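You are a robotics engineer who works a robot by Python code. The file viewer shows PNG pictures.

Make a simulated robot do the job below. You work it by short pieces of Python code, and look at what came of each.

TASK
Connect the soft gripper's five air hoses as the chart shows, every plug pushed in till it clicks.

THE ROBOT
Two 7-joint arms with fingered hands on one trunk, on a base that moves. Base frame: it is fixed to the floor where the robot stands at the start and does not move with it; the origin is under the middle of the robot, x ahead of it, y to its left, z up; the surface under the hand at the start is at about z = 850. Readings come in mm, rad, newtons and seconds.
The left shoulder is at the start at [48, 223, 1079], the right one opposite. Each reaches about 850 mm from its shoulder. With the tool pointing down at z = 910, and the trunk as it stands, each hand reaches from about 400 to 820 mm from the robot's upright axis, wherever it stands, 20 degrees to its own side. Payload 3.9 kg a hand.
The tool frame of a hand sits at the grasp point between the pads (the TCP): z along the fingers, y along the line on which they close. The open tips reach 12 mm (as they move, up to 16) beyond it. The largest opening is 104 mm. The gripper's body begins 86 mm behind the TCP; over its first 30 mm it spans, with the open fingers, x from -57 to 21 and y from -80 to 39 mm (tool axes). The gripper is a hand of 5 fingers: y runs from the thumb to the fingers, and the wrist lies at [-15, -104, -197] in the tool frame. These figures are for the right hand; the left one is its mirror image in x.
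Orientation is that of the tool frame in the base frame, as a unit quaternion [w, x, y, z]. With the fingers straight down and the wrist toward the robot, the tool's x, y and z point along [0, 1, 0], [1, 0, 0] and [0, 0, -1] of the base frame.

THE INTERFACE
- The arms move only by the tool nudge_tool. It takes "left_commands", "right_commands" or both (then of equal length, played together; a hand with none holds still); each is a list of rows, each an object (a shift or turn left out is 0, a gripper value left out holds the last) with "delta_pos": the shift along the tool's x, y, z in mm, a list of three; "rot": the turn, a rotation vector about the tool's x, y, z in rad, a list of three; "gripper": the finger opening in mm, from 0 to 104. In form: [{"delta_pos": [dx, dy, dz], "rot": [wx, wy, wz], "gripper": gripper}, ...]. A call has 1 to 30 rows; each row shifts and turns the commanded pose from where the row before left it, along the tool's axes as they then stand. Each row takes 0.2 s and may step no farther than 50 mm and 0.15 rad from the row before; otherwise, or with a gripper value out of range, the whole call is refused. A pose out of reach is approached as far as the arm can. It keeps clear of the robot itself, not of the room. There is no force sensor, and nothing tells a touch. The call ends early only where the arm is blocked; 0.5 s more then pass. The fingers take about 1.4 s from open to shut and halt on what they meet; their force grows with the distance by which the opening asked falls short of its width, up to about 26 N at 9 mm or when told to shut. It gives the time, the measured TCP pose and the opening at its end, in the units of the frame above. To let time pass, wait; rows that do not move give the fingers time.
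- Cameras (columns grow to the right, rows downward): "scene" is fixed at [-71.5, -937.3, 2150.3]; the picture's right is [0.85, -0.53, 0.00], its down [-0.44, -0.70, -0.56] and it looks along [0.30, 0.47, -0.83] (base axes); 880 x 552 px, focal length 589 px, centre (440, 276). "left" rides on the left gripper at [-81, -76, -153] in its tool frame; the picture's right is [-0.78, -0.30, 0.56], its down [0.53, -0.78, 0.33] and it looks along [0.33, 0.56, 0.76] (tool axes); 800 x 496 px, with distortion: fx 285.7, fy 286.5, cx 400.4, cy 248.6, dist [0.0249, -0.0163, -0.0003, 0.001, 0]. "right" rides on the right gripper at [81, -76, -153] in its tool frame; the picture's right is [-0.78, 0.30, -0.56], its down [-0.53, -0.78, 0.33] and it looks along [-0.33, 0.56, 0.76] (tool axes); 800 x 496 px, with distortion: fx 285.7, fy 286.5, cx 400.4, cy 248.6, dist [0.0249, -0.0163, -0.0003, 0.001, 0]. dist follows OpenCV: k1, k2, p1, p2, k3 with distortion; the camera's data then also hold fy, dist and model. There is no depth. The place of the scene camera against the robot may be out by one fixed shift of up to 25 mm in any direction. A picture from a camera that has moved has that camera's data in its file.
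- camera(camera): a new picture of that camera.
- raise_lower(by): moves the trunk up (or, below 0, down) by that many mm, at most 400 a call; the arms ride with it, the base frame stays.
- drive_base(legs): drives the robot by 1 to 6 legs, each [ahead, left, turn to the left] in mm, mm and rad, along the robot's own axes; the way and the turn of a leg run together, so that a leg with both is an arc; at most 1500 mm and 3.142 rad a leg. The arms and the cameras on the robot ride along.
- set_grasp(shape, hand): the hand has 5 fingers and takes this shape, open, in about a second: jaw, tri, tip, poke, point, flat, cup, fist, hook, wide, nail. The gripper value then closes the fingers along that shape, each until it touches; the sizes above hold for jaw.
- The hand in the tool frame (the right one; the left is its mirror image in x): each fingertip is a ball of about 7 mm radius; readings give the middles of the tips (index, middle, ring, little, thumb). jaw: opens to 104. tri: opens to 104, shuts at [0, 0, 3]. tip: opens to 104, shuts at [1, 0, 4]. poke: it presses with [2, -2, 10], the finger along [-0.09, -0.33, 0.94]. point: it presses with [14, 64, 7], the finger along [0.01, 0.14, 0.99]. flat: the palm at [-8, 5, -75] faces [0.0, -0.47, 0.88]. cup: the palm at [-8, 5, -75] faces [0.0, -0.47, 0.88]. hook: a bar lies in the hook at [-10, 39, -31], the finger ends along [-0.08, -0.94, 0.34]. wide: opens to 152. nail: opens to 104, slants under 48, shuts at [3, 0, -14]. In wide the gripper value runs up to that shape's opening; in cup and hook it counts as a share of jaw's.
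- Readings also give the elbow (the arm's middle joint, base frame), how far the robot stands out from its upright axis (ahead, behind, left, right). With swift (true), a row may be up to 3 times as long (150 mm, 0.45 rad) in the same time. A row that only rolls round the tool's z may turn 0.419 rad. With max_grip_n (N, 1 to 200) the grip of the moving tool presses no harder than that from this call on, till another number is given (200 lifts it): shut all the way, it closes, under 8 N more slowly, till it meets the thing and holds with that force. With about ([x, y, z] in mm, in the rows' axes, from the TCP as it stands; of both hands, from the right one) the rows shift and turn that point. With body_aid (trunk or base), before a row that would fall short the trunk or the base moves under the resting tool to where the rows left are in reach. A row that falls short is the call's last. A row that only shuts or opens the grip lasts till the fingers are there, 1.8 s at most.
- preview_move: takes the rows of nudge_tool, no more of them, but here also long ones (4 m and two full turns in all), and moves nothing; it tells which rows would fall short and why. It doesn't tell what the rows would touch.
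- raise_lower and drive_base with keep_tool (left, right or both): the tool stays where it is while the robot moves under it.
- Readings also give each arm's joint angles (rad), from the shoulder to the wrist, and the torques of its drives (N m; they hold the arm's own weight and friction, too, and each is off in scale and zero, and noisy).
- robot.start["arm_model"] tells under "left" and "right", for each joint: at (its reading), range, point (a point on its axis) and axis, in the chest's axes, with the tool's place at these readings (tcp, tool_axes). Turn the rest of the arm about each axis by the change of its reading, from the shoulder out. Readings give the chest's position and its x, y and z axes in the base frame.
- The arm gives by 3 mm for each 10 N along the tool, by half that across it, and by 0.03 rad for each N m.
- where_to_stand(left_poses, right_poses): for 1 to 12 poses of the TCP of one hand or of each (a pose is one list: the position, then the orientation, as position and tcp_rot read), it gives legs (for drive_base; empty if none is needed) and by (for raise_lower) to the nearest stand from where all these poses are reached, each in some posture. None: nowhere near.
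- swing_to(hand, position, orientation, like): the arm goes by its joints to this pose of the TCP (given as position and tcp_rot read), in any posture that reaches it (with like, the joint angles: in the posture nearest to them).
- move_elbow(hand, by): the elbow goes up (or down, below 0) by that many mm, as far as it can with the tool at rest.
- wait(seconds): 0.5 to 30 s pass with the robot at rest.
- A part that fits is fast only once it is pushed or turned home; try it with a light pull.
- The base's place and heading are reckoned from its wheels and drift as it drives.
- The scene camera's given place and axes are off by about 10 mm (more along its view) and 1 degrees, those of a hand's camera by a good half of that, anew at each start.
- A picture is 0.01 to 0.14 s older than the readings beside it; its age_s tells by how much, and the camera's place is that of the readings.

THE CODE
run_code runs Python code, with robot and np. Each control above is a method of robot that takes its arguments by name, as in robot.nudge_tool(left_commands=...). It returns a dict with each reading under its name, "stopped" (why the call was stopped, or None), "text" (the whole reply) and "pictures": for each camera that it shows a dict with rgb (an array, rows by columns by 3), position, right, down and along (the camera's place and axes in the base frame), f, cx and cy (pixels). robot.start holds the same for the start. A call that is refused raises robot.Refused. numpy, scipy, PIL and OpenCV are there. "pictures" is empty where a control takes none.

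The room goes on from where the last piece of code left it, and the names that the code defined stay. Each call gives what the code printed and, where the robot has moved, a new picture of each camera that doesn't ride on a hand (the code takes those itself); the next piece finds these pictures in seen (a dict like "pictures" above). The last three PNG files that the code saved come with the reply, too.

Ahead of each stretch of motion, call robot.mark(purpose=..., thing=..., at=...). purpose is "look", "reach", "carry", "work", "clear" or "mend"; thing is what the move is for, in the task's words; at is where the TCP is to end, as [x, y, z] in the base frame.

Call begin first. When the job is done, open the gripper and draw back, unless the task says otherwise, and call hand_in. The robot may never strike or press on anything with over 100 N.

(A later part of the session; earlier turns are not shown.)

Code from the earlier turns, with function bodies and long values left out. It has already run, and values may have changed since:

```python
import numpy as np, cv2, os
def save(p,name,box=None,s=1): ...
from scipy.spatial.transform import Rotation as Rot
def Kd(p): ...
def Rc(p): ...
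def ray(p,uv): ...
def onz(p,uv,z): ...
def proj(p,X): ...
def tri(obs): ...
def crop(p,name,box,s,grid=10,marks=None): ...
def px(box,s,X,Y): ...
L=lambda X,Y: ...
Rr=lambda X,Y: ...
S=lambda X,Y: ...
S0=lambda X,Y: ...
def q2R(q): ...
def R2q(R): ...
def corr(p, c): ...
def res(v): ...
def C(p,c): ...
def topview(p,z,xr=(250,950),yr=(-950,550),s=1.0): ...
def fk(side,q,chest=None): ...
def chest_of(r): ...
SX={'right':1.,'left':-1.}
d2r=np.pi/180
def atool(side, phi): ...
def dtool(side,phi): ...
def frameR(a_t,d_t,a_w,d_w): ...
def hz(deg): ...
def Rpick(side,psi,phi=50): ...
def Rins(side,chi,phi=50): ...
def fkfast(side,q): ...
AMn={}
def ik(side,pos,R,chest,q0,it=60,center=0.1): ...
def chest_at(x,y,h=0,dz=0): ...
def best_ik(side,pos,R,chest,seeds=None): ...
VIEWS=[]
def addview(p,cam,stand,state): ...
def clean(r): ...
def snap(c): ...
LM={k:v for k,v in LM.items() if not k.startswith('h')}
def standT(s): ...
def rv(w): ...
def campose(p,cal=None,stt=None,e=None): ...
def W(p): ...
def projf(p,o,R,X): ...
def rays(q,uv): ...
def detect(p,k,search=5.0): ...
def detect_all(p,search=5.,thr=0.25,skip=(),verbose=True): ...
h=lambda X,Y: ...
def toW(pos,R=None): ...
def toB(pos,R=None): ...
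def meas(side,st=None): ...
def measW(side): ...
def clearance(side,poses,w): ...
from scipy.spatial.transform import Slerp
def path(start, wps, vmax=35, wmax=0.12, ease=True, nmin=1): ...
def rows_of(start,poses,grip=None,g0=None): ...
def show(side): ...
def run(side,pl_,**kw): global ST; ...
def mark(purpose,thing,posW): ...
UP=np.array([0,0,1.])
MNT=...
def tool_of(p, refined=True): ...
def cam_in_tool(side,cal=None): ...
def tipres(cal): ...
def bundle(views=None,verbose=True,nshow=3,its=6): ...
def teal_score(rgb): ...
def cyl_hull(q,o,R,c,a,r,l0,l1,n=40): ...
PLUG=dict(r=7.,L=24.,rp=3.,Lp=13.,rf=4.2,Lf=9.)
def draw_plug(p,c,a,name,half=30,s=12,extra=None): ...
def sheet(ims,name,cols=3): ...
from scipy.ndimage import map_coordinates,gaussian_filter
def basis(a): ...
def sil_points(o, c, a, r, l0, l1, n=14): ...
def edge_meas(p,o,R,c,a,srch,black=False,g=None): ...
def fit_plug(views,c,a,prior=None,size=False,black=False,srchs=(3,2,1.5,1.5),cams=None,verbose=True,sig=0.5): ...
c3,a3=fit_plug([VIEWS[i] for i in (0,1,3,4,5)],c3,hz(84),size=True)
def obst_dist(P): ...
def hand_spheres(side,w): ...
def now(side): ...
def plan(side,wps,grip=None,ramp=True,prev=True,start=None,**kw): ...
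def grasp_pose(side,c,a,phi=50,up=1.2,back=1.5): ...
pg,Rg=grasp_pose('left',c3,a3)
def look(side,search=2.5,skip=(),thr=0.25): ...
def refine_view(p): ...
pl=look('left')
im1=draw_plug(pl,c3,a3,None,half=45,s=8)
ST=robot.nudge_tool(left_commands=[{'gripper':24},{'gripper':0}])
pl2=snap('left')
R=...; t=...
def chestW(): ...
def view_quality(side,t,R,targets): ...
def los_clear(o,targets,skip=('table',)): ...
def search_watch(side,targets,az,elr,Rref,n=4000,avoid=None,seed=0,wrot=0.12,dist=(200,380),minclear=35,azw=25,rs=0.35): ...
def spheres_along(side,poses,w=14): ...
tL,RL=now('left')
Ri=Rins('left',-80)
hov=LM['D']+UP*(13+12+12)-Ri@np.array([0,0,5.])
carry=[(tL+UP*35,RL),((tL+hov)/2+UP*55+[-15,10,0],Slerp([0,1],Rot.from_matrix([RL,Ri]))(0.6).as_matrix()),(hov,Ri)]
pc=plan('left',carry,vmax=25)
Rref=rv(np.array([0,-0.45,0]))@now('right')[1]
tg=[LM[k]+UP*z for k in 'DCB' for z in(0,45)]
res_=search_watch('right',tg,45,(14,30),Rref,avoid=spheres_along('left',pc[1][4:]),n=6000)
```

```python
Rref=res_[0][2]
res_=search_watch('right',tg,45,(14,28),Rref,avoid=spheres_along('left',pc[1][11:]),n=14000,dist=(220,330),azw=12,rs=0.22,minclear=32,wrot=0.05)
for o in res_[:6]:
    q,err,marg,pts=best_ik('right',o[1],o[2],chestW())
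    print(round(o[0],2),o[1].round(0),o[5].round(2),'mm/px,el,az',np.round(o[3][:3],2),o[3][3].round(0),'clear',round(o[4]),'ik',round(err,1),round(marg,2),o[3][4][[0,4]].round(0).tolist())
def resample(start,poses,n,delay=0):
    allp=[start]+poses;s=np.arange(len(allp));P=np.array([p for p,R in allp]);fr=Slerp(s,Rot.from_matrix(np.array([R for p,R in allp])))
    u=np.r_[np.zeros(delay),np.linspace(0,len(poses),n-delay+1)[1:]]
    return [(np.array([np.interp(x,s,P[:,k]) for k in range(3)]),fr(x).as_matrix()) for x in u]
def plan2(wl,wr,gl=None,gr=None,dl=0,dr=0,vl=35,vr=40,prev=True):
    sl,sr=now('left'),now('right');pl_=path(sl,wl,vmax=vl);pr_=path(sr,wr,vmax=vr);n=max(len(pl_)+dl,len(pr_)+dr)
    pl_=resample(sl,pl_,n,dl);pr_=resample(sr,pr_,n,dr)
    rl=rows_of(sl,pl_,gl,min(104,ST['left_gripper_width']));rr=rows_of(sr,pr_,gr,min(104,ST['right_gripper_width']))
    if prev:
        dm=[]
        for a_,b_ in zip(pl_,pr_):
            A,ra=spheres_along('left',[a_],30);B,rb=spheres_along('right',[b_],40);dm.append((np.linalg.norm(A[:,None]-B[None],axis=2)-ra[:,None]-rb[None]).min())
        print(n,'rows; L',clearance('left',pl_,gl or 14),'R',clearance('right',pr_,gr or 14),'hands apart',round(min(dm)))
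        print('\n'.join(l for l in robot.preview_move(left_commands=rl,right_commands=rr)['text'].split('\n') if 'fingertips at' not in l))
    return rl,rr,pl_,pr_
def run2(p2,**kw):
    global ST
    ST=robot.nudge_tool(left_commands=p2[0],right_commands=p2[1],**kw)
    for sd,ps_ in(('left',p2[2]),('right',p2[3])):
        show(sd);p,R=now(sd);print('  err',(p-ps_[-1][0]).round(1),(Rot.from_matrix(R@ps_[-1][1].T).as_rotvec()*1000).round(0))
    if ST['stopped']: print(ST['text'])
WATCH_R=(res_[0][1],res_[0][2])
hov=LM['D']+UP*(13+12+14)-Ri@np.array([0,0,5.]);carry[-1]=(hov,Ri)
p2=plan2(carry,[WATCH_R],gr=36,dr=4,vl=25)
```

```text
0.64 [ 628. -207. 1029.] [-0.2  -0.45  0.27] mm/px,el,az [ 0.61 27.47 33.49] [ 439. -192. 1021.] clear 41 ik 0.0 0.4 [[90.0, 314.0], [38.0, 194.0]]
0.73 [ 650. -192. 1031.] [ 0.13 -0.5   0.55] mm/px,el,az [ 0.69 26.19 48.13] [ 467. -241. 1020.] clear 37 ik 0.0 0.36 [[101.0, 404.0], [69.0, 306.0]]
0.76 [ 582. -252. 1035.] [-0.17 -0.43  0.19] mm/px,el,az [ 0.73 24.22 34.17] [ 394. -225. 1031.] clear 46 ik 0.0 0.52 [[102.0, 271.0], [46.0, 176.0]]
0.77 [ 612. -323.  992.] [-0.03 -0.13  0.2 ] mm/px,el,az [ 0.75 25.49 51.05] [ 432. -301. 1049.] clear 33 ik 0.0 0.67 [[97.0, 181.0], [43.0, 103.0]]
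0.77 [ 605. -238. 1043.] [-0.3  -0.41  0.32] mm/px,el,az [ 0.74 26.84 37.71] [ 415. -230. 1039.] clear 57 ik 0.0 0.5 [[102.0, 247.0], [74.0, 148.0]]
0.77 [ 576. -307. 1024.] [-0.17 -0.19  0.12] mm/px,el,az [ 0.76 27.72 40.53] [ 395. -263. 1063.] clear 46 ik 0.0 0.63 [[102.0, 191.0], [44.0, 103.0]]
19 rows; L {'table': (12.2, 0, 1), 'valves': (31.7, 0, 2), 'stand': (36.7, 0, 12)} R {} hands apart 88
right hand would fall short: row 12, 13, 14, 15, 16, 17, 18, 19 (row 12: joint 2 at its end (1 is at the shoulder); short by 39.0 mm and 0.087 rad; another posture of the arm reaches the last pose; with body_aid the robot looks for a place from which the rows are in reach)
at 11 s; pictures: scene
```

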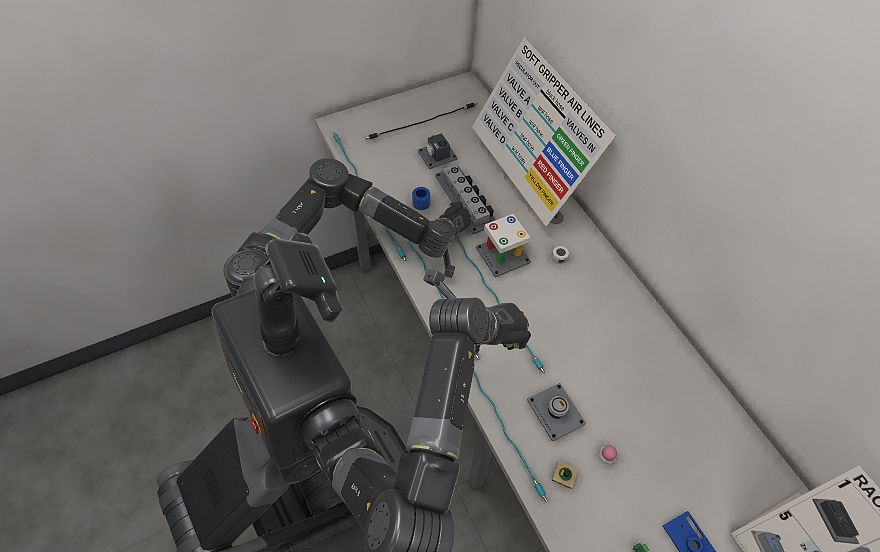

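```python
WATCH_R=(res_[5][1],res_[5][2])
def all_ik(side,pos,R,chest,n=14,seed=1):
    rng=np.random.default_rng(seed);m=AMn[side];out=[]
    for i in range(n):
        q0=rng.uniform(m['lo']*0.7,m['hi']*0.8);q,err,marg,pts=ik(side,pos,R,chest,q0,it=70)
        if err<2 and not any(np.abs(q-o[0]).max()<0.4 for o in out): out.append((q,marg,pts))
    return sorted(out,key=lambda o:-o[1])
ch=chestW()
for n,(p,R) in dict(watch=WATCH_R,pick=((480,-470,858),Rpick('right',-100)),ins=(LM['blue']+UP*15,Rins('right',80))).items():
    for q,m,pts in all_ik('right',p,R,ch)[:5]: print(n,q.round(2),round(m,2),pts[3].round(0))
pr_=plan('right',[WATCH_R],vmax=40)
```

```text
watch [ 1.5   0.25 -1.25  1.65  0.14 -1.19  0.89] 0.66 [ 289. -640. 1020.]
pick [ 1.89  0.02 -2.1   1.38  1.09 -1.8   1.21] 0.2 [ 296. -565. 1126.]
pick [ 0.87 -0.25 -0.57  1.38 -0.9  -1.93  0.03] 0.08 [ 196. -485.  856.]
ins [ 1.72  0.07 -1.45  1.02 -2.07  0.86 -1.63] 0.47 [ 300. -579. 1083.]
ins [ 1.62  0.05 -1.26  1.02  0.94 -0.95  1.44] 0.45 [ 300. -573. 1056.]
right 12 rows; clearance {}
right hand would fall short: row 8, 9, 10, 11, 12 (row 8: joint 2 at its end (1 is at the shoulder); short by 32.0 mm and 0.07 rad; another posture of the arm reaches the last pose; with body_aid the robot looks for a place from which the rows are in reach)
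at 11 s; pictures: scene
```

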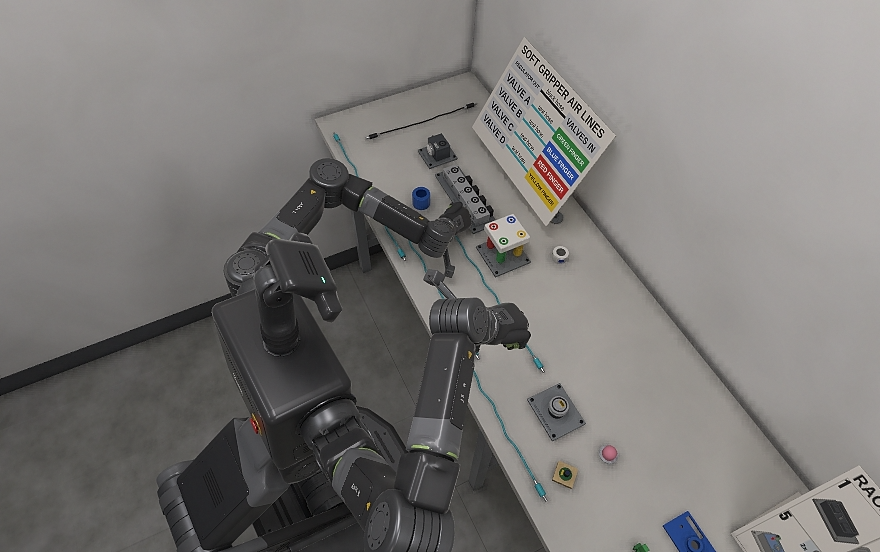

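```python
pc=plan('left',carry,vmax=25)
mark('carry','teal hose plug to valve D',hov);run('left',pc)
qw=all_ik('right',*WATCH_R,chestW(),n=6)[0][0];q0=np.array(ST['right_joint angles'])
ps_=[fk('right',q0+(qw-q0)*u,chestW())[:2] for u in np.linspace(0,1,21)]
print(qw,np.array([p for p,R in ps_])[::2].round(0),clearance('right',ps_,104))
pl=look('left',4);pr=look('right',3);save(pl,'l.png',None,2);crop(pr,'r.png',(0,0,400,300),3)
```

```text
left 17 rows; clearance {'table': (13.3, 0, 1), 'valves': (30.8, 0, 2), 'stand': (36.7, 0, 12)}
every row is in reach
left t 15.7 posW [ 607.  -110.2  930.1] w 0.1 tips [-1.1, 3.3, 3.6] [3.9, -1.7, 1.9] q [ 1.4   0.82 -1.06  1.28  1.45 -0.88  0.74] elbow [197.4, 94.2, 1017.7] stopped None
  err [-1.9  1.5 -0.7] [ 3.  2. -1.]
[ 1.496  0.254 -1.246  1.647  0.139 -1.186  0.894] [[ 299. -574. 1174.]
 [ 329. -667. 1184.]
 [ 352. -748. 1162.]
 [ 380. -800. 1115.]
 [ 416. -815. 1056.]
 [ 462. -791. 1001.]
 [ 511. -732.  961.]
 [ 555. -645.  945.]
 [ 585. -540.  953.]
 [ 594. -425.  983.]
 [ 576. -307. 1024.]] {}
9 left red:0.03(-0.5,0.8) blue:0.03(-1.2,0.9) yellow:0.02(-1.2,1.5) green:0.03(-0.5,1.4) vs_nr:0.05(-0.3,-0.8) gs_nl:0.07(-0.2,-0.5) gs_nr:0.17(-0.4,-0.0) vs_fr:0.25(-0.7,-1.7) gs_fl:0.09(-0.8,-0.4)
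10 right D:0.06(2.8,1.7) red:0.05(2.2,1.0) blue:0.06(2.6,1.0) yellow:0.06(2.4,0.8) green:0.05(2.0,0.8) vs_nr:0.21(2.6,1.5) gs_nl:0.17(2.2,1.1) gs_nr:0.09(1.9,0.7) gs_fr:0.12(2.2,0.7) ts_nl:0.04(1.0,0.4) ts_fl:0.05(1.2,0.3) ts_nr:0.07(1.2,0.6) ts_fr:0.09(1.0,0.7)
at 16 s; pictures: scene, l.png, r.png
```

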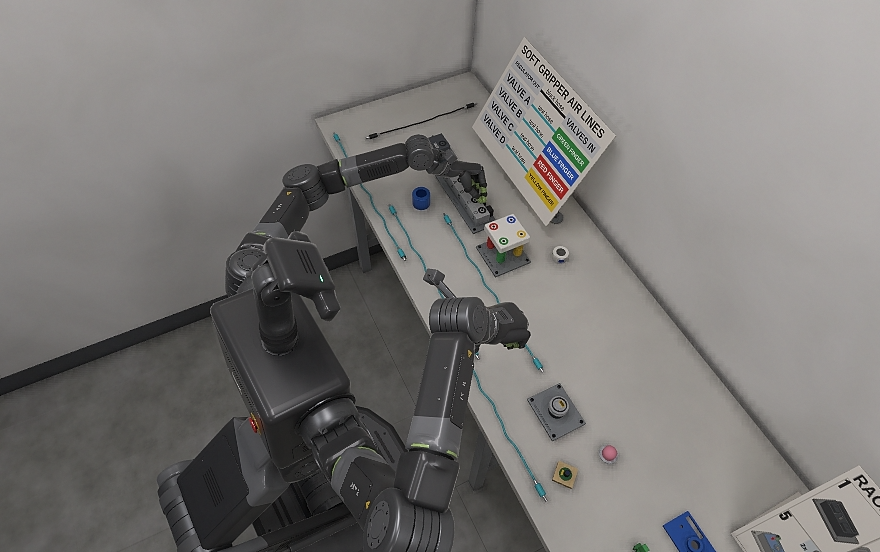

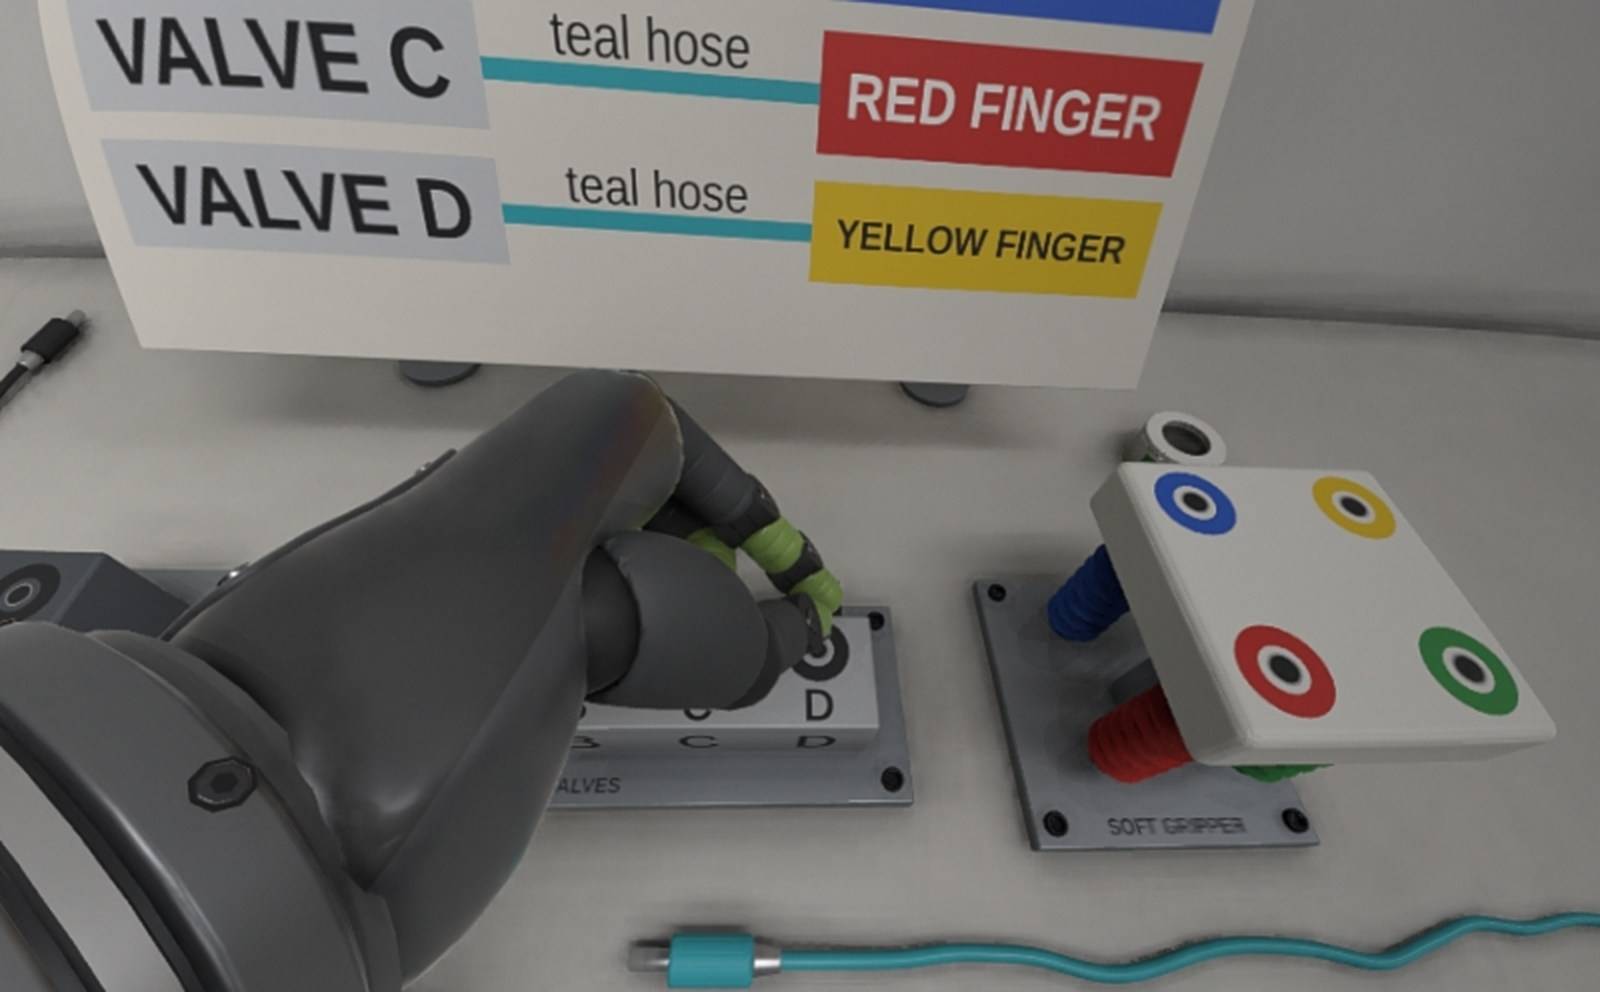

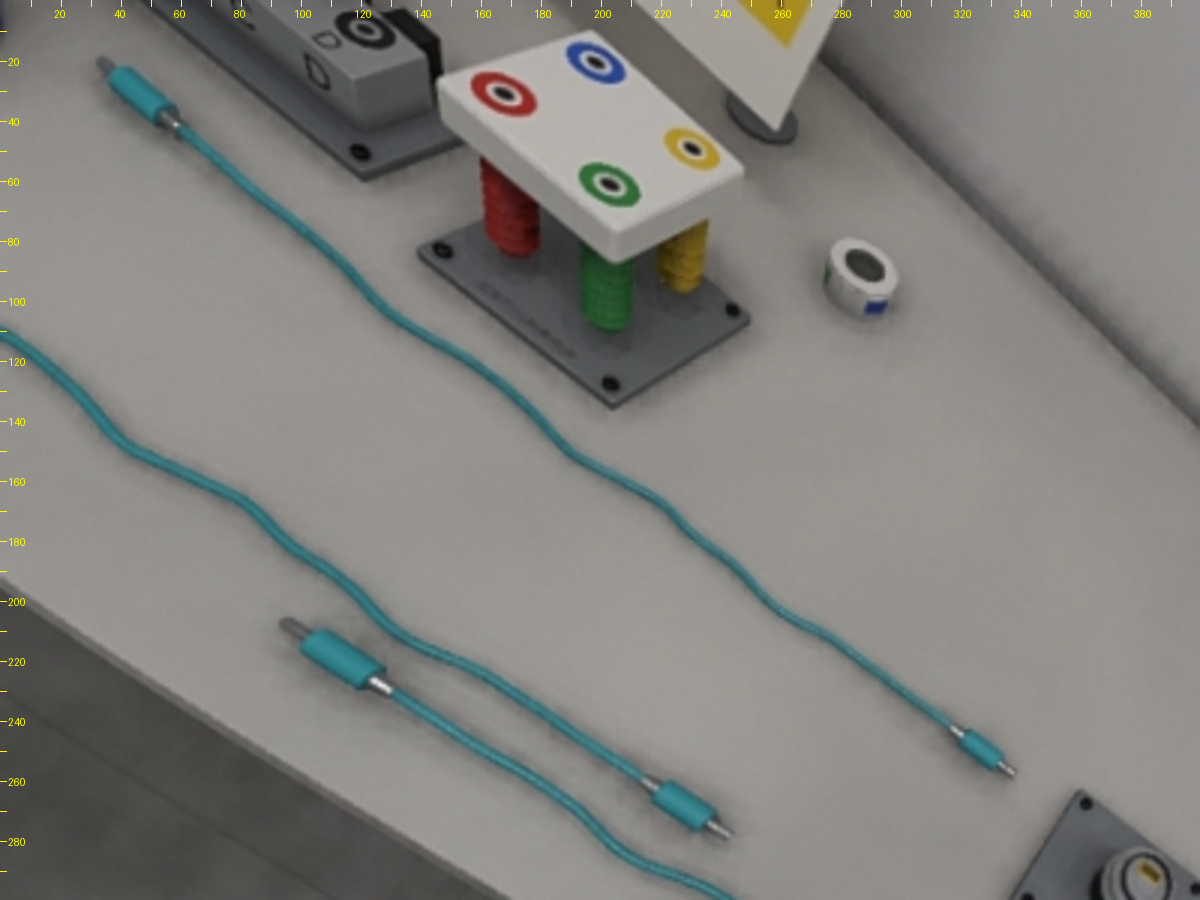

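```python
bundle(nshow=4)
ims=[]
for i in (7,8,9):
    p=VIEWS[i];o,R=cam_in_tool('left');T=np.array(p['state']['left_fingertips'])
    m=projf(p,o,R,np.r_[T[[0,4]],[[0,0,0]]])[0];print(m)
    ims.append(crop(p,None,(365,240,445,370),7,marks=m))
sheet(ims,'l.png')
c3n,a3n=fit_plug([VIEWS[9],VIEWS[10]],c3+[2,0,0],a3)
c3o,a3o=fit_plug([VIEWS[i] for i in (0,1,3,4,5)],c3,a3)
sheet([draw_plug(VIEWS[i],c3n,a3n,None,half=40,s=8) for i in (9,10)],'s.png')
print(tool_of(VIEWS[7])[0],tool_of(VIEWS[8])[0])
```

```text
left [-0.9  5.6 -3.2] [-6.56 -0.55  8.52] sd [0.45 0.52 0.65]
right [-4.4 -7.4  0.3] [ 2.93  0.67 -0.55] sd [0.74 0.72 0.88]
stand [-2.858  6.407  0.004] D [ 609.  -115.4  888. ]; red [ 565.7 -221.8  958.3]; vs_nr [ 567.8 -141.4  856.8]; pitch [42.18 52.18 52.13]
5 left 7 rms 0.5 bad [] e [ 0.5 -0.5 -0.1] [-0.12 -0.04  0.1 ]
6 right 13 rms 0.3 bad [] e [1.1 0.2 0.1] [ 0.01 -0.16  0.1 ]
9 left 9 rms 0.5 bad [] e [ 0.1 -0.4 -0.6] [-0.12 -0.16 -0.28]
10 right 13 rms 0.2 bad [] e [-1.2 -0.1 -1.6] [-0.1   0.12 -0.01]
[[398.187 271.129]
 [422.064 345.1  ]
 [406.319 302.756]]
[[404.026 285.955]
 [409.833 318.924]
 [406.319 302.756]]
[[409.089 298.457]
 [403.911 308.609]
 [406.319 302.756]]
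plug [523.6  -71.52 854.14] [ 0.134  0.99  -0.042] az 82.3 n [40, 40] rms 0.5 sd [0.06 0.13 0.24 0.23 0.55] 
plug [520.03 -72.17 854.8 ] [ 0.12   0.992 -0.023] az 83.1 n [43, 42, 42, 39, 42] rms 0.51 sd [0.1  0.13 0.17 0.37 0.36] 
[522.781 -75.243 859.38 ] [522.801 -75.803 859.842]
at 16 s; pictures: l.png, s.png
```

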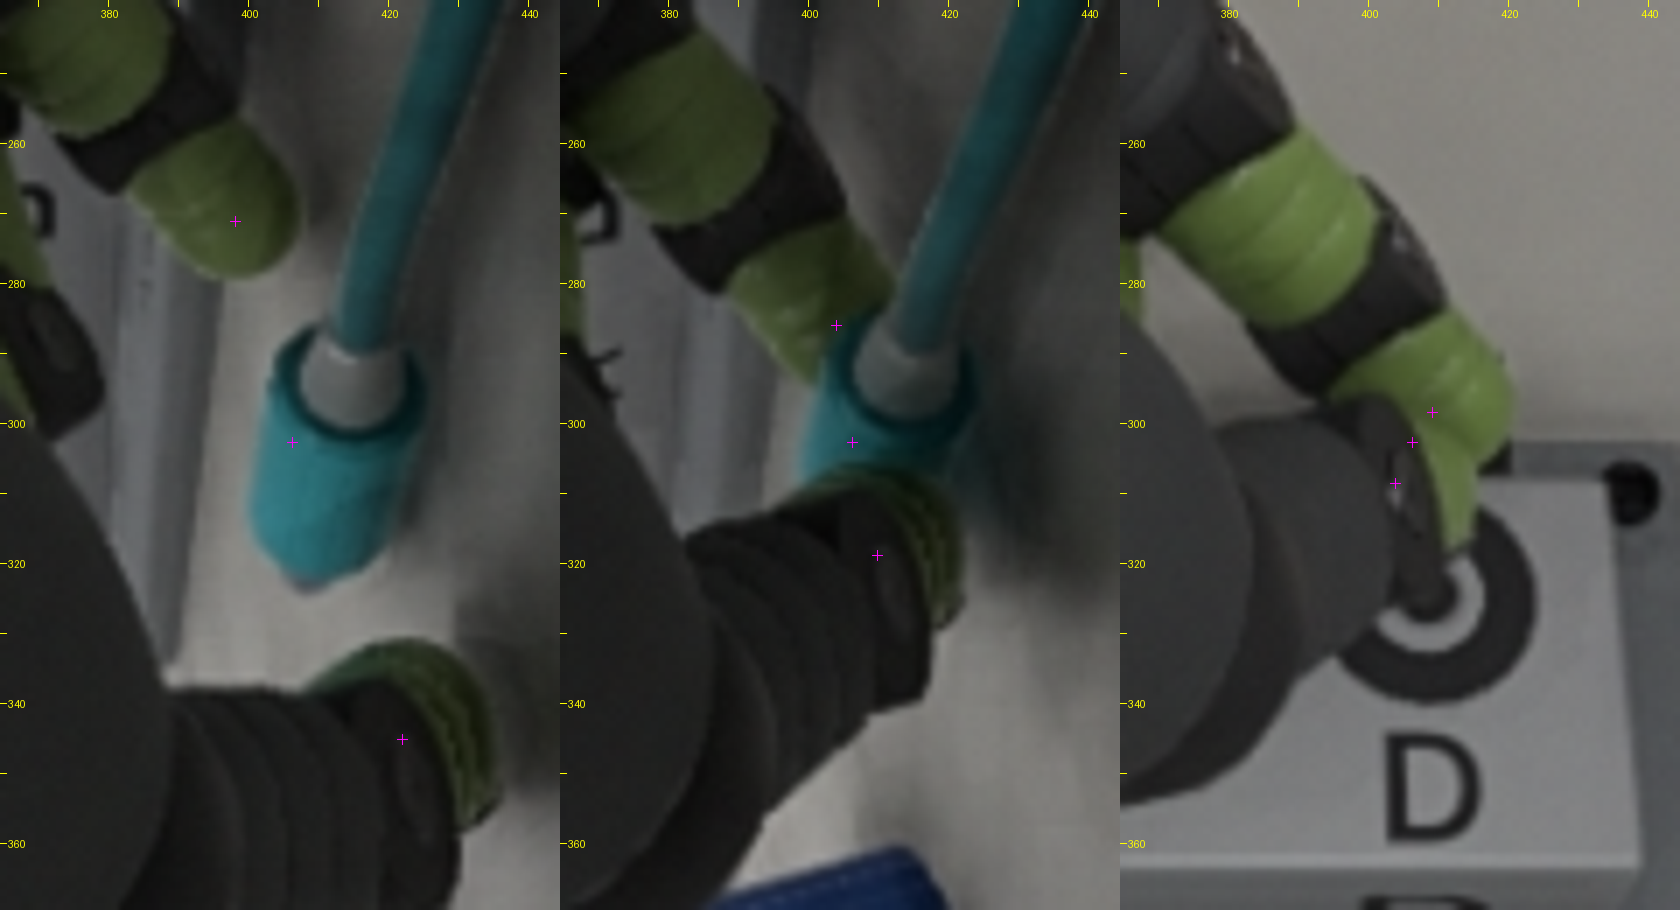

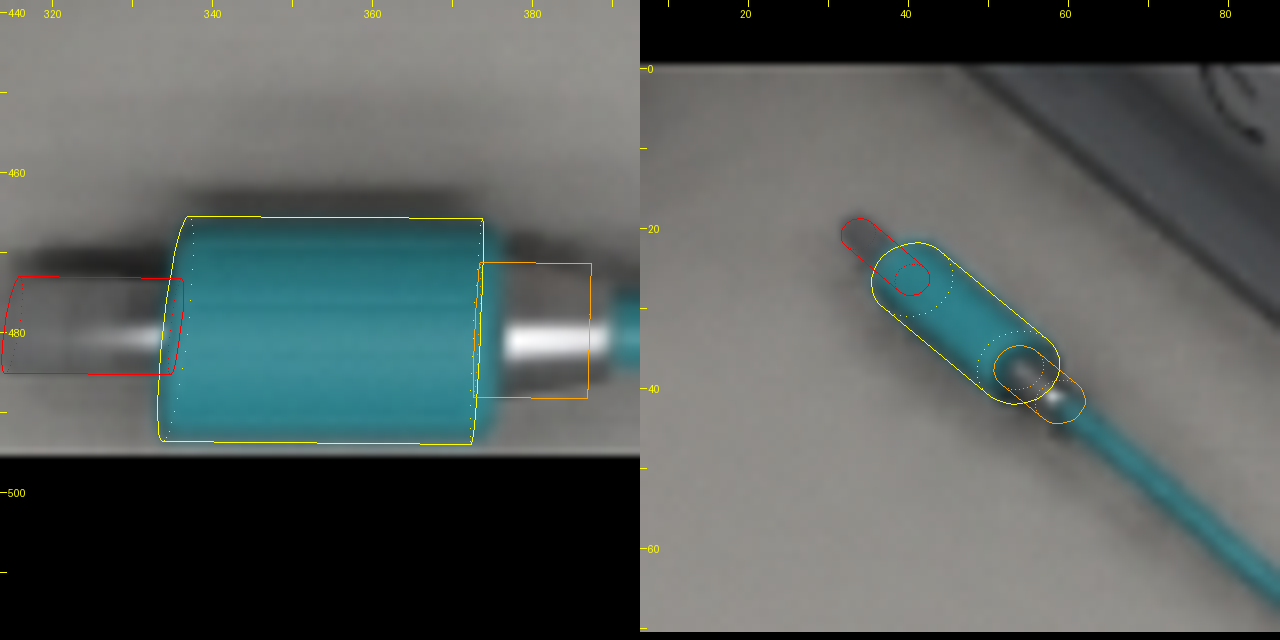

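```python
def edge_meas(p,o,R,c,a,srch,black=False,g=None):
    g=g or PLUG
    P,T,K=sil_points(o,c,a,g['r'],-g['L']/2,g['L']/2);uv=projf(p,o,R,P)[0];t=projf(p,o,R,P+0.05*T)[0]-uv;t/=np.linalg.norm(t,axis=1)[:,None]
    n=np.c_[t[:,1],-t[:,0]];cc=projf(p,o,R,c)[0][0];n*=np.sign(((uv-cc)*n).sum(1))[:,None]
    ss=np.arange(-srch-3,srch+3.01,0.25);XY=uv[:,None]+n[:,None]*ss[None,:,None]
    if 'f3' not in p: p['f3']=[gaussian_filter(p['rgb'][...,i].astype('f4'),0.5) for i in range(3)]
    ch=[map_coordinates(f,[XY[...,1],XY[...,0]],order=1,mode='nearest') for f in p['f3']]
    lum=0.3*ch[0]+0.59*ch[1]+0.11*ch[2];chroma=ch[2]-ch[0];teal=chroma/(lum+15);green=(ch[1]-ch[2])/(lum+15)
    off=np.zeros(len(P));wt=np.zeros(len(P))
    hulls=[cv2.convexHull(cyl_hull(p,o,R,c,a,r,l0,l1,16).astype('f4')) for r,l0,l1 in[(g['rp'],g['L']/2,g['L']/2+g['Lp']),(g['rf'],-g['L']/2-g['Lf'],-g['L']/2)]]
    for i in range(len(P)):
        sig=lum[i] if black else -chroma[i]
        d=np.gradient(sig)*4;m=np.abs(ss)<=srch
        dd=np.where(m,d,-1e9);j=dd.argmax()
        if j<=12 or j>=len(ss)-13 or d[j]<3: continue
        lo,hi=j-9,j+10;e=np.clip(d[lo:hi]-0.3*d[j],0,None);x=(e*ss[lo:hi]).sum()/e.sum()
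        if not black and (teal[i,j-10]<0.25 or teal[i,j+12]>0.5*teal[i,j-10]): continue
        if green[i,j+12]>0.25 or green[i,j-8]>0.25: continue
        if black and lum[i,j-9]>0.65*lum[i,j+9]: continue
        pt=uv[i]+n[i]*x
        if K[i]>0 and any(cv2.pointPolygonTest(hh,(float(pt[0]),float(pt[1])),True)>-0.8 for hh in hulls): continue
        if p.get('mask') is not None and p['mask'](pt): continue
        off[i]=x;wt[i]=min(1,d[j]/(12 if black else 18))
    return uv+n*off[:,None],n,wt,K
PLUG.update(L=25.5,r=6.75,Lp=12,rp=2.9,rf=4.0,Lf=8.5)
c3o,a3o=fit_plug([VIEWS[i] for i in (0,1,3,4,5)],c3,a3,size=True)
c3o,a3o=fit_plug([VIEWS[i] for i in (0,1,3,4,5,7)],c3o,a3o,size=True)
c3n,a3n=fit_plug([VIEWS[9],VIEWS[10]],c3n+[0,0,1],a3,size=True)
sheet([draw_plug(VIEWS[i],c3o,a3o,None,half=30,s=8) for i in (0,5,7)]+[draw_plug(VIEWS[i],c3n,a3n,None,half=30 if i==10 else 40,s=8 if i==10 else 6) for i in (9,10)],'s.png')
```

```text
plug [519.91 -72.5  855.73] [ 0.109  0.994 -0.014] az 83.7 n [39, 41, 38, 41, 40] rms 0.47 sd [0.15 0.19 0.3  0.56 0.59 0.05 0.41] (np.float64(6.37), np.float64(22.9))
plug [519.24 -72.51 857.13] [ 0.138  0.988 -0.069] az 82.0 n [41, 42, 40, 41, 39, 34] rms 0.54 sd [0.09 0.15 0.12 0.31 0.27 0.05 0.32] (np.float64(6.31), np.float64(21.73))
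plug [523.42 -72.28 855.2 ] [ 0.132  0.989 -0.069] az 82.4 n [46, 39] rms 0.52 sd [0.05 0.09 0.29 0.21 0.58 0.05 0.22] (np.float64(6.49), np.float64(24.96))
at 16 s; pictures: s.png
```

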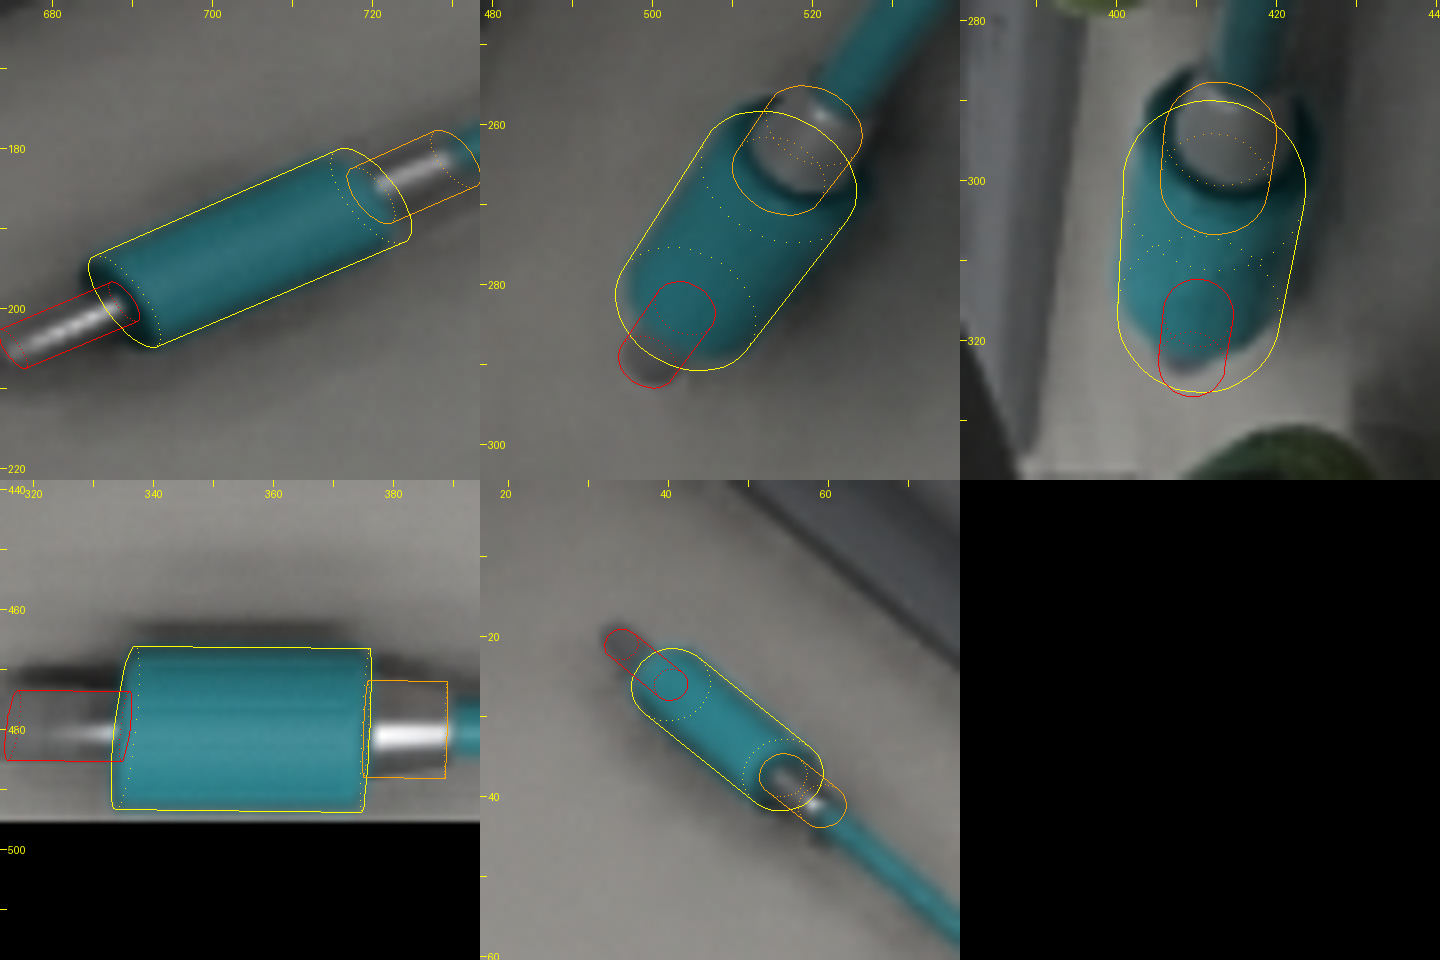

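```python
def edge_meas(p,o,R,c,a,srch,black=False,g=None):
    g=g or PLUG
    P,T,K=sil_points(o,c,a,g['r'],-g['L']/2,g['L']/2);uv=projf(p,o,R,P)[0];t=projf(p,o,R,P+0.05*T)[0]-uv;t/=np.linalg.norm(t,axis=1)[:,None]
    n=np.c_[t[:,1],-t[:,0]];cc=projf(p,o,R,c)[0][0];n*=np.sign(((uv-cc)*n).sum(1))[:,None]
    ss=np.arange(-srch-3,srch+3.01,0.25);XY=uv[:,None]+n[:,None]*ss[None,:,None]
    if 'f3' not in p: p['f3']=[gaussian_filter(p['rgb'][...,i].astype('f4'),0.5) for i in range(3)]
    ch=[map_coordinates(f,[XY[...,1],XY[...,0]],order=1,mode='nearest') for f in p['f3']]
    lum=0.3*ch[0]+0.59*ch[1]+0.11*ch[2];chroma=ch[2]-ch[0];teal=chroma/(ch[2]+10);green=(ch[1]-ch[2])/(lum+15)
    off=np.zeros(len(P));wt=np.zeros(len(P))
    hulls=[cv2.convexHull(cyl_hull(p,o,R,c,a,r,l0,l1,16).astype('f4')) for r,l0,l1 in[(g['rp'],g['L']/2,g['L']/2+g['Lp']),(g['rf'],-g['L']/2-g['Lf'],-g['L']/2)]]
    for i in range(len(P)):
        sig=lum[i] if black else -teal[i]*100
        d=np.gradient(sig)*4;m=np.abs(ss)<=srch
        dd=np.where(m,d,-1e9);j=dd.argmax()
        if j<=12 or j>=len(ss)-13 or d[j]<5: continue
        lo,hi=j-9,j+10;e=np.clip(d[lo:hi]-0.3*d[j],0,None);x=(e*ss[lo:hi]).sum()/e.sum()
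        if not black and (teal[i,j-10]<0.3 or teal[i,j+12]>0.45*teal[i,j-10]): continue
        if green[i,j+12]>0.25 or green[i,j-8]>0.25: continue
        if black and lum[i,j-9]>0.65*lum[i,j+9]: continue
        pt=uv[i]+n[i]*x
        if K[i]>0 and any(cv2.pointPolygonTest(hh,(float(pt[0]),float(pt[1])),True)>-0.8 for hh in hulls): continue
        if p.get('mask') is not None and p['mask'](pt): continue
        off[i]=x;wt[i]=min(1,d[j]/(12 if black else 16))
    return uv+n*off[:,None],n,wt,K
c3o,a3o=fit_plug([VIEWS[i] for i in (0,1,3,4,5)],c3,a3,size=True)
c3n,a3n=fit_plug([VIEWS[9],VIEWS[10]],c3n,a3,size=True)
p=VIEWS[7];ks=['gs_nl','vs_nr','vs_fr'];m=proj(W(p),[LM[k] for k in ks]);print(m)
ims=[crop(p,None,(int(u-20),int(v-20),int(u+20),int(v+20)),12,marks=[(u,v)]) for u,v in m]
sheet(ims+[draw_plug(VIEWS[i],c3o,a3o,None,half=30,s=8) for i in (0,5,7)],'s.png')
```

```text
plug [519.94 -72.37 855.22] [ 0.121  0.992 -0.026] az 83.1 n [44, 42, 41, 39, 43] rms 0.39 sd [0.1  0.13 0.18 0.42 0.42 0.05 0.27] (np.float64(6.76), np.float64(23.49))
plug [523.51 -72.22 854.59] [ 0.134  0.989 -0.057] az 82.3 n [45, 36] rms 0.47 sd [0.05 0.11 0.26 0.21 0.58 0.05 0.25] (np.float64(6.77), np.float64(25.36))
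[[412.249  62.35 ]
 [392.381 170.667]
 [366.407 112.076]]
at 16 s; pictures: s.png
```

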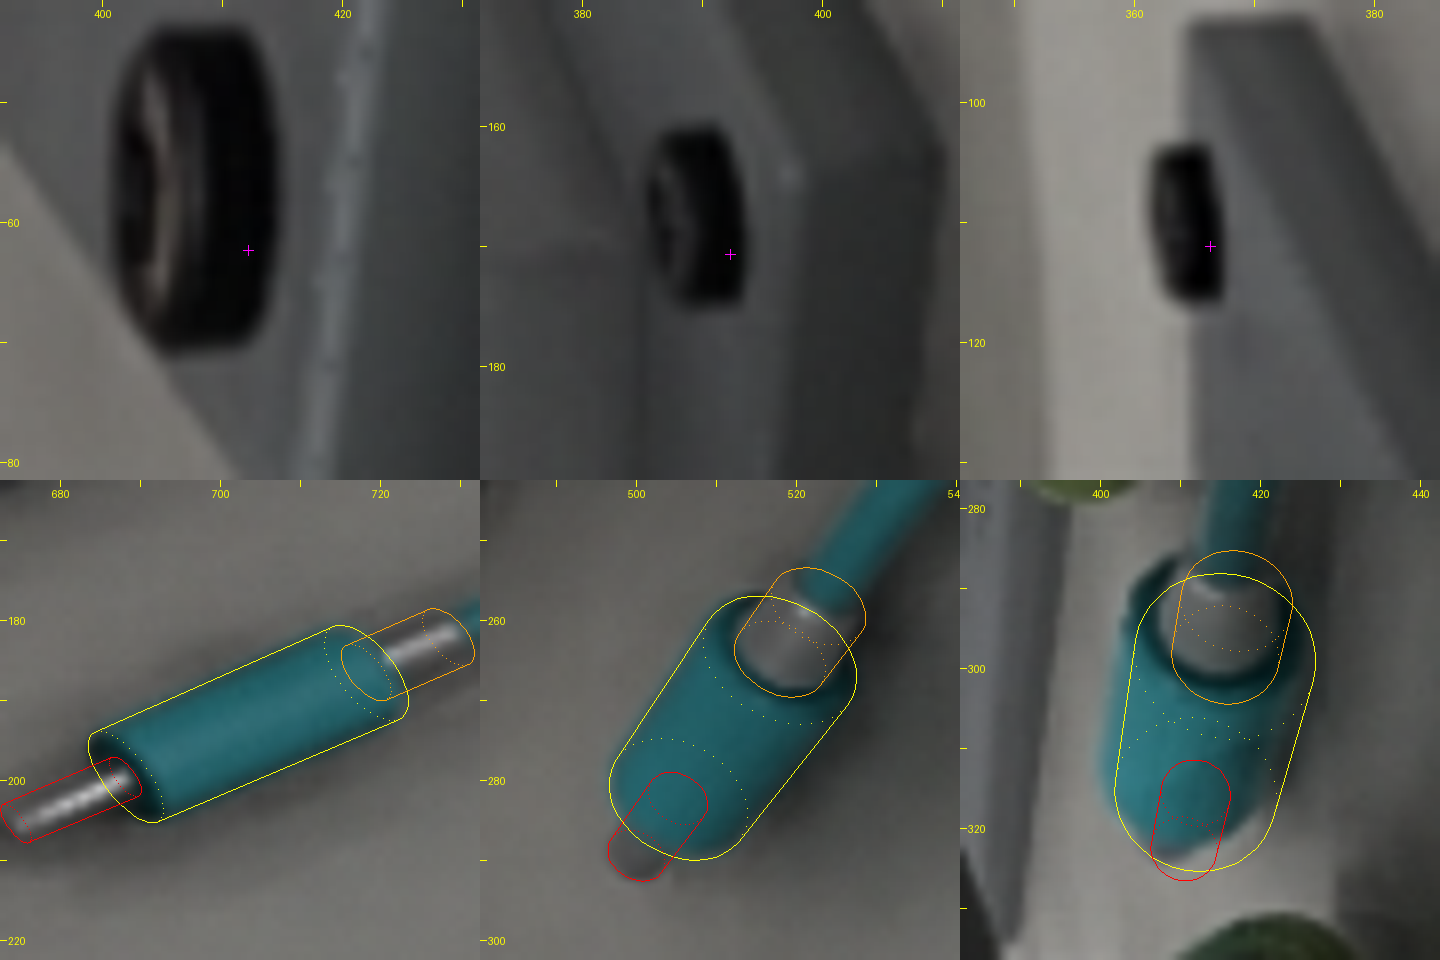

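```python
PLUG.update(L=25.0,r=6.8,Lp=12,rp=2.9,rf=4.0,Lf=8.5)
VIEWS[7]['obs']={'gs_nl':np.array([407.6,57.2]),'vs_nr':np.array([389.4,167.5]),'vs_fr':np.array([364.4,110.1])}
SIGP=np.r_[[0.002]*3,[0.8]*3]
bundle(nshow=5)
c3,a3=fit_plug([VIEWS[9],VIEWS[10]],c3n,a3,prior=lambda c,a:[a[2]/0.01]);ZP=c3[2]
print(tool_of(VIEWS[7])[0],tool_of(VIEWS[7],False)[0],fit_plug([VIEWS[i] for i in (0,1,3,4,5,7)],c3o,a3,prior=lambda c,a:[a[2]/0.01]))
pg,Rg=grasp_pose('left',c3,a3,up=1.2,back=1.0);tL,RL=now('left');print(pg)
mid=((tL+pg)/2+UP*50+[-15,10,0],Slerp([0,1],Rot.from_matrix([RL,Rg]))(0.5).as_matrix())
p1=plan('left',[mid,(pg+UP*30,Rg),(pg+UP*6,Rg)],grip=30,vmax=28)
mark('mend','teal hose plug for valve D',pg);run('left',p1)
def rel_view(side,p,c,a,name='l.png',half=50,s=8):
    T=np.array(p['state'][side+'_fingertips']);t,R=tool_of(p)
    return draw_plug(p,c,a,name,half=half,s=s,extra=t+np.r_[T[[0,4]],[T[[0,4]].mean(0)]]@R.T)
pl=snap('left');rel_view('left',pl,c3,a3);print(tool_of(pl)[0])
```

```text
left [ 1.4  3.4 -4.5] [-6.    0.03  8.28] sd [0.54 0.58 0.84]
right [-2.9 -6.6  0.9] [ 2.5   0.88 -0.08] sd [0.83 0.76 1.25]
stand [-2.828  7.17   0.004] D [ 609.1 -115.2  888.8]; red [ 565.7 -221.5  958.9]; vs_nr [ 568.1 -141.1  857.6]; pitch [42.09 52.08 52.14]
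5 left 7 rms 0.5 bad [] e [ 0.1 -0.2 -1. ] [-0.83 -0.47  0.15]
6 right 13 rms 0.2 bad [] e [ 0.8 -0.   0.1] [ 0.12 -0.32  0.29]
7 left 3 rms 0.4 bad [] e [-0.5  0.1  0.1] [0.7  0.98 0.32]
9 left 9 rms 0.5 bad [] e [ 0.3 -0.  -0. ] [ 0.07 -0.6  -0.82]
10 right 13 rms 0.2 bad [] e [-1.3  0.2 -1.4] [-0.19  0.21 -0.08]
plug [523.43 -72.03 855.82] [ 0.131  0.991 -0.019] az 82.5 n [44, 36] rms 0.64 sd [0.05 0.13 0.25 0.18 0.41] 
plug [520.66 -72.46 855.08] [ 0.111  0.994 -0.002] az 83.6 n [42, 42, 39, 35, 40, 40] rms 0.61 sd [0.08 0.18 0.1  0.18 0.13] 
[521.998 -73.528 858.835] [522.77  -74.465 859.38 ] (array([520.66 , -72.461, 855.083]), array([ 0.111,  0.994, -0.002]))
[523.408 -75.971 859.467]
left 16 rows; clearance {'table': (8.2, 15, 0), 'valves': (22.8, 14, 2), 'stand': (36.7, 15, 12)}
every row is in reach
left t 19.4 posW [521.8 -77.1 867.3] w 29.9 tips [0.0, 22.5, 3.7] [0.6, -22.8, 2.8] q [ 1.63  0.63 -1.71  1.71  0.48 -1.63  0.7 ] elbow [245.2, 42.5, 1061.4] stopped None
  err [-1.6 -1.2  1.8] [-1. -4.  4.]
[522.571 -78.244 866.539]
at 19 s; pictures: scene, l.png
```

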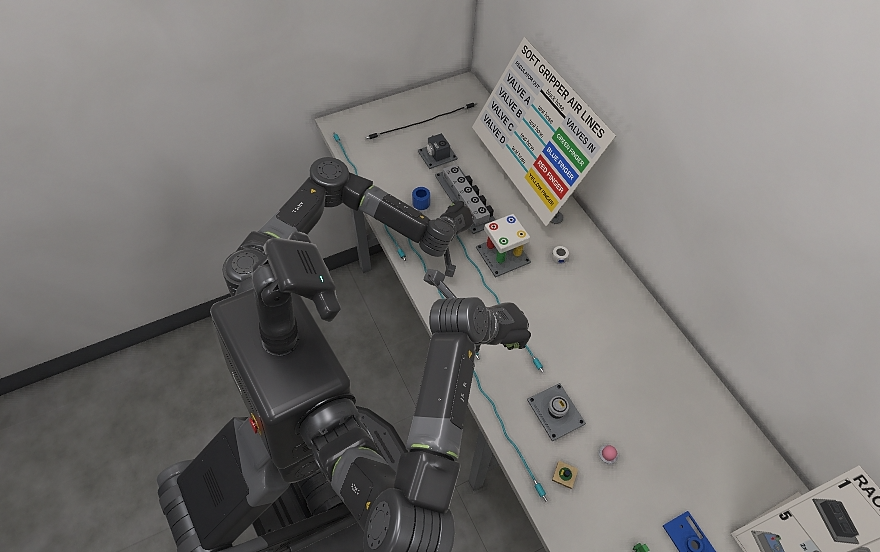

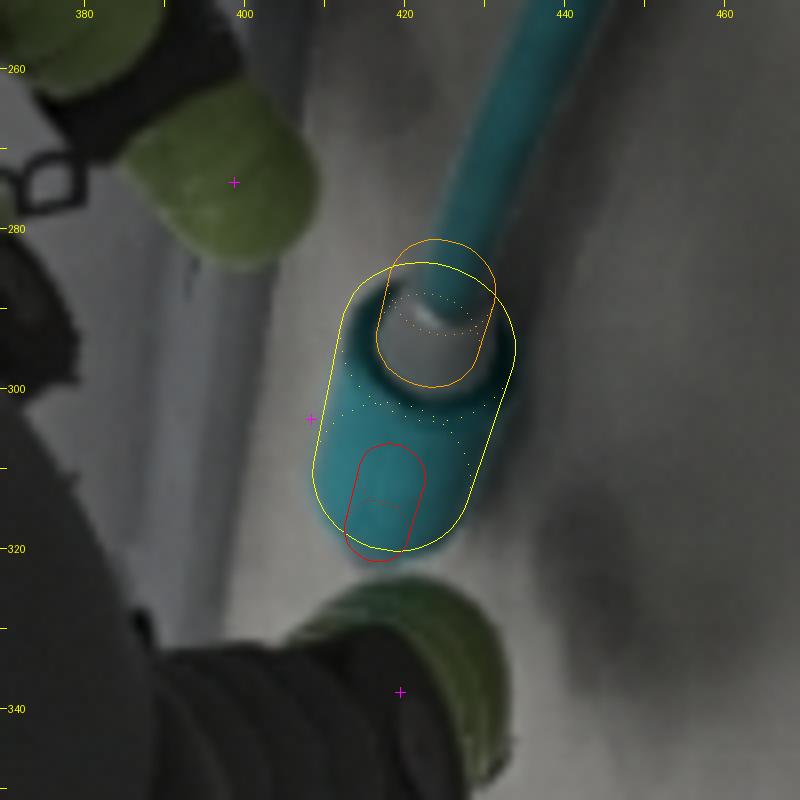

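```python
def shift(side,dW,n=1,grip=None,dR=None,**kw):
    global ST
    t,R=now(side);rows=[]
    poses=[(t+np.array(dW,float)*(i+1)/n,R if dR is None else rv(np.array(dR)*(i+1)/n)@R) for i in range(n)]
    rows=rows_of((t,R),poses,grip);ST=robot.nudge_tool(**{side+'_commands':rows},**kw);show(side)
    t2,R2=now(side);print('  moved',(t2-t).round(2),'turn',(Rot.from_matrix(R2@R.T).as_rotvec()*1000).round(0),'now',t2.round(1),'tq',ST[side+'_joint torques'])
    if ST['stopped']: print(ST['text'])
def grip(side,w,n=1,**kw):
    global ST
    ST=robot.nudge_tool(**{side+'_commands':[{'gripper':w}]*n},**kw);show(side)
shift('left',[-0.3,1.8,-9.2],2)
pa=snap('left')
grip('left',0,max_grip_n=5)
pb=snap('left');print(now('left')[0])
def tipview(p,box=(370,255,450,350),s=8):
    sd=p['cam'];o,R=cam_in_tool(sd);T=np.array(p['state'][sd+'_fingertips'])
    if sd=='right': box=(800-box[2],box[1],800-box[0],box[3])
    return crop(p,None,box,s,marks=projf(p,o,R,np.r_[T[[0,4]],[T[[0,4]].mean(0)]])[0])
sheet([tipview(pa),tipview(pb)],'l.png')
```

```text
left t 20.3 posW [521.3 -74.6 859.8] w 30.5 tips [0.0, 22.5, 3.7] [0.9, -22.4, 2.5] q [ 1.62  0.64 -1.71  1.71  0.46 -1.62  0.71] elbow [243.2, 42.7, 1053.3] stopped None
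  moved [-0.48  2.42 -7.16] turn [-2. -1. -1.] now [522.1 -75.8 859.4] tq [14.28, -0.06, 5.56, -0.62, -0.56, 0.0, 0.07]
left t 21.1 posW [521.8 -75.8 860.9] w 12.8 tips [0.4, 15.9, 5.1] [0.9, -14.9, 3.3] q [ 1.62  0.64 -1.71  1.71  0.46 -1.62  0.71] elbow [242.7, 45.5, 1056.8] stopped None
[523.75  -76.052 859.982]
at 21 s; pictures: scene, l.png
```

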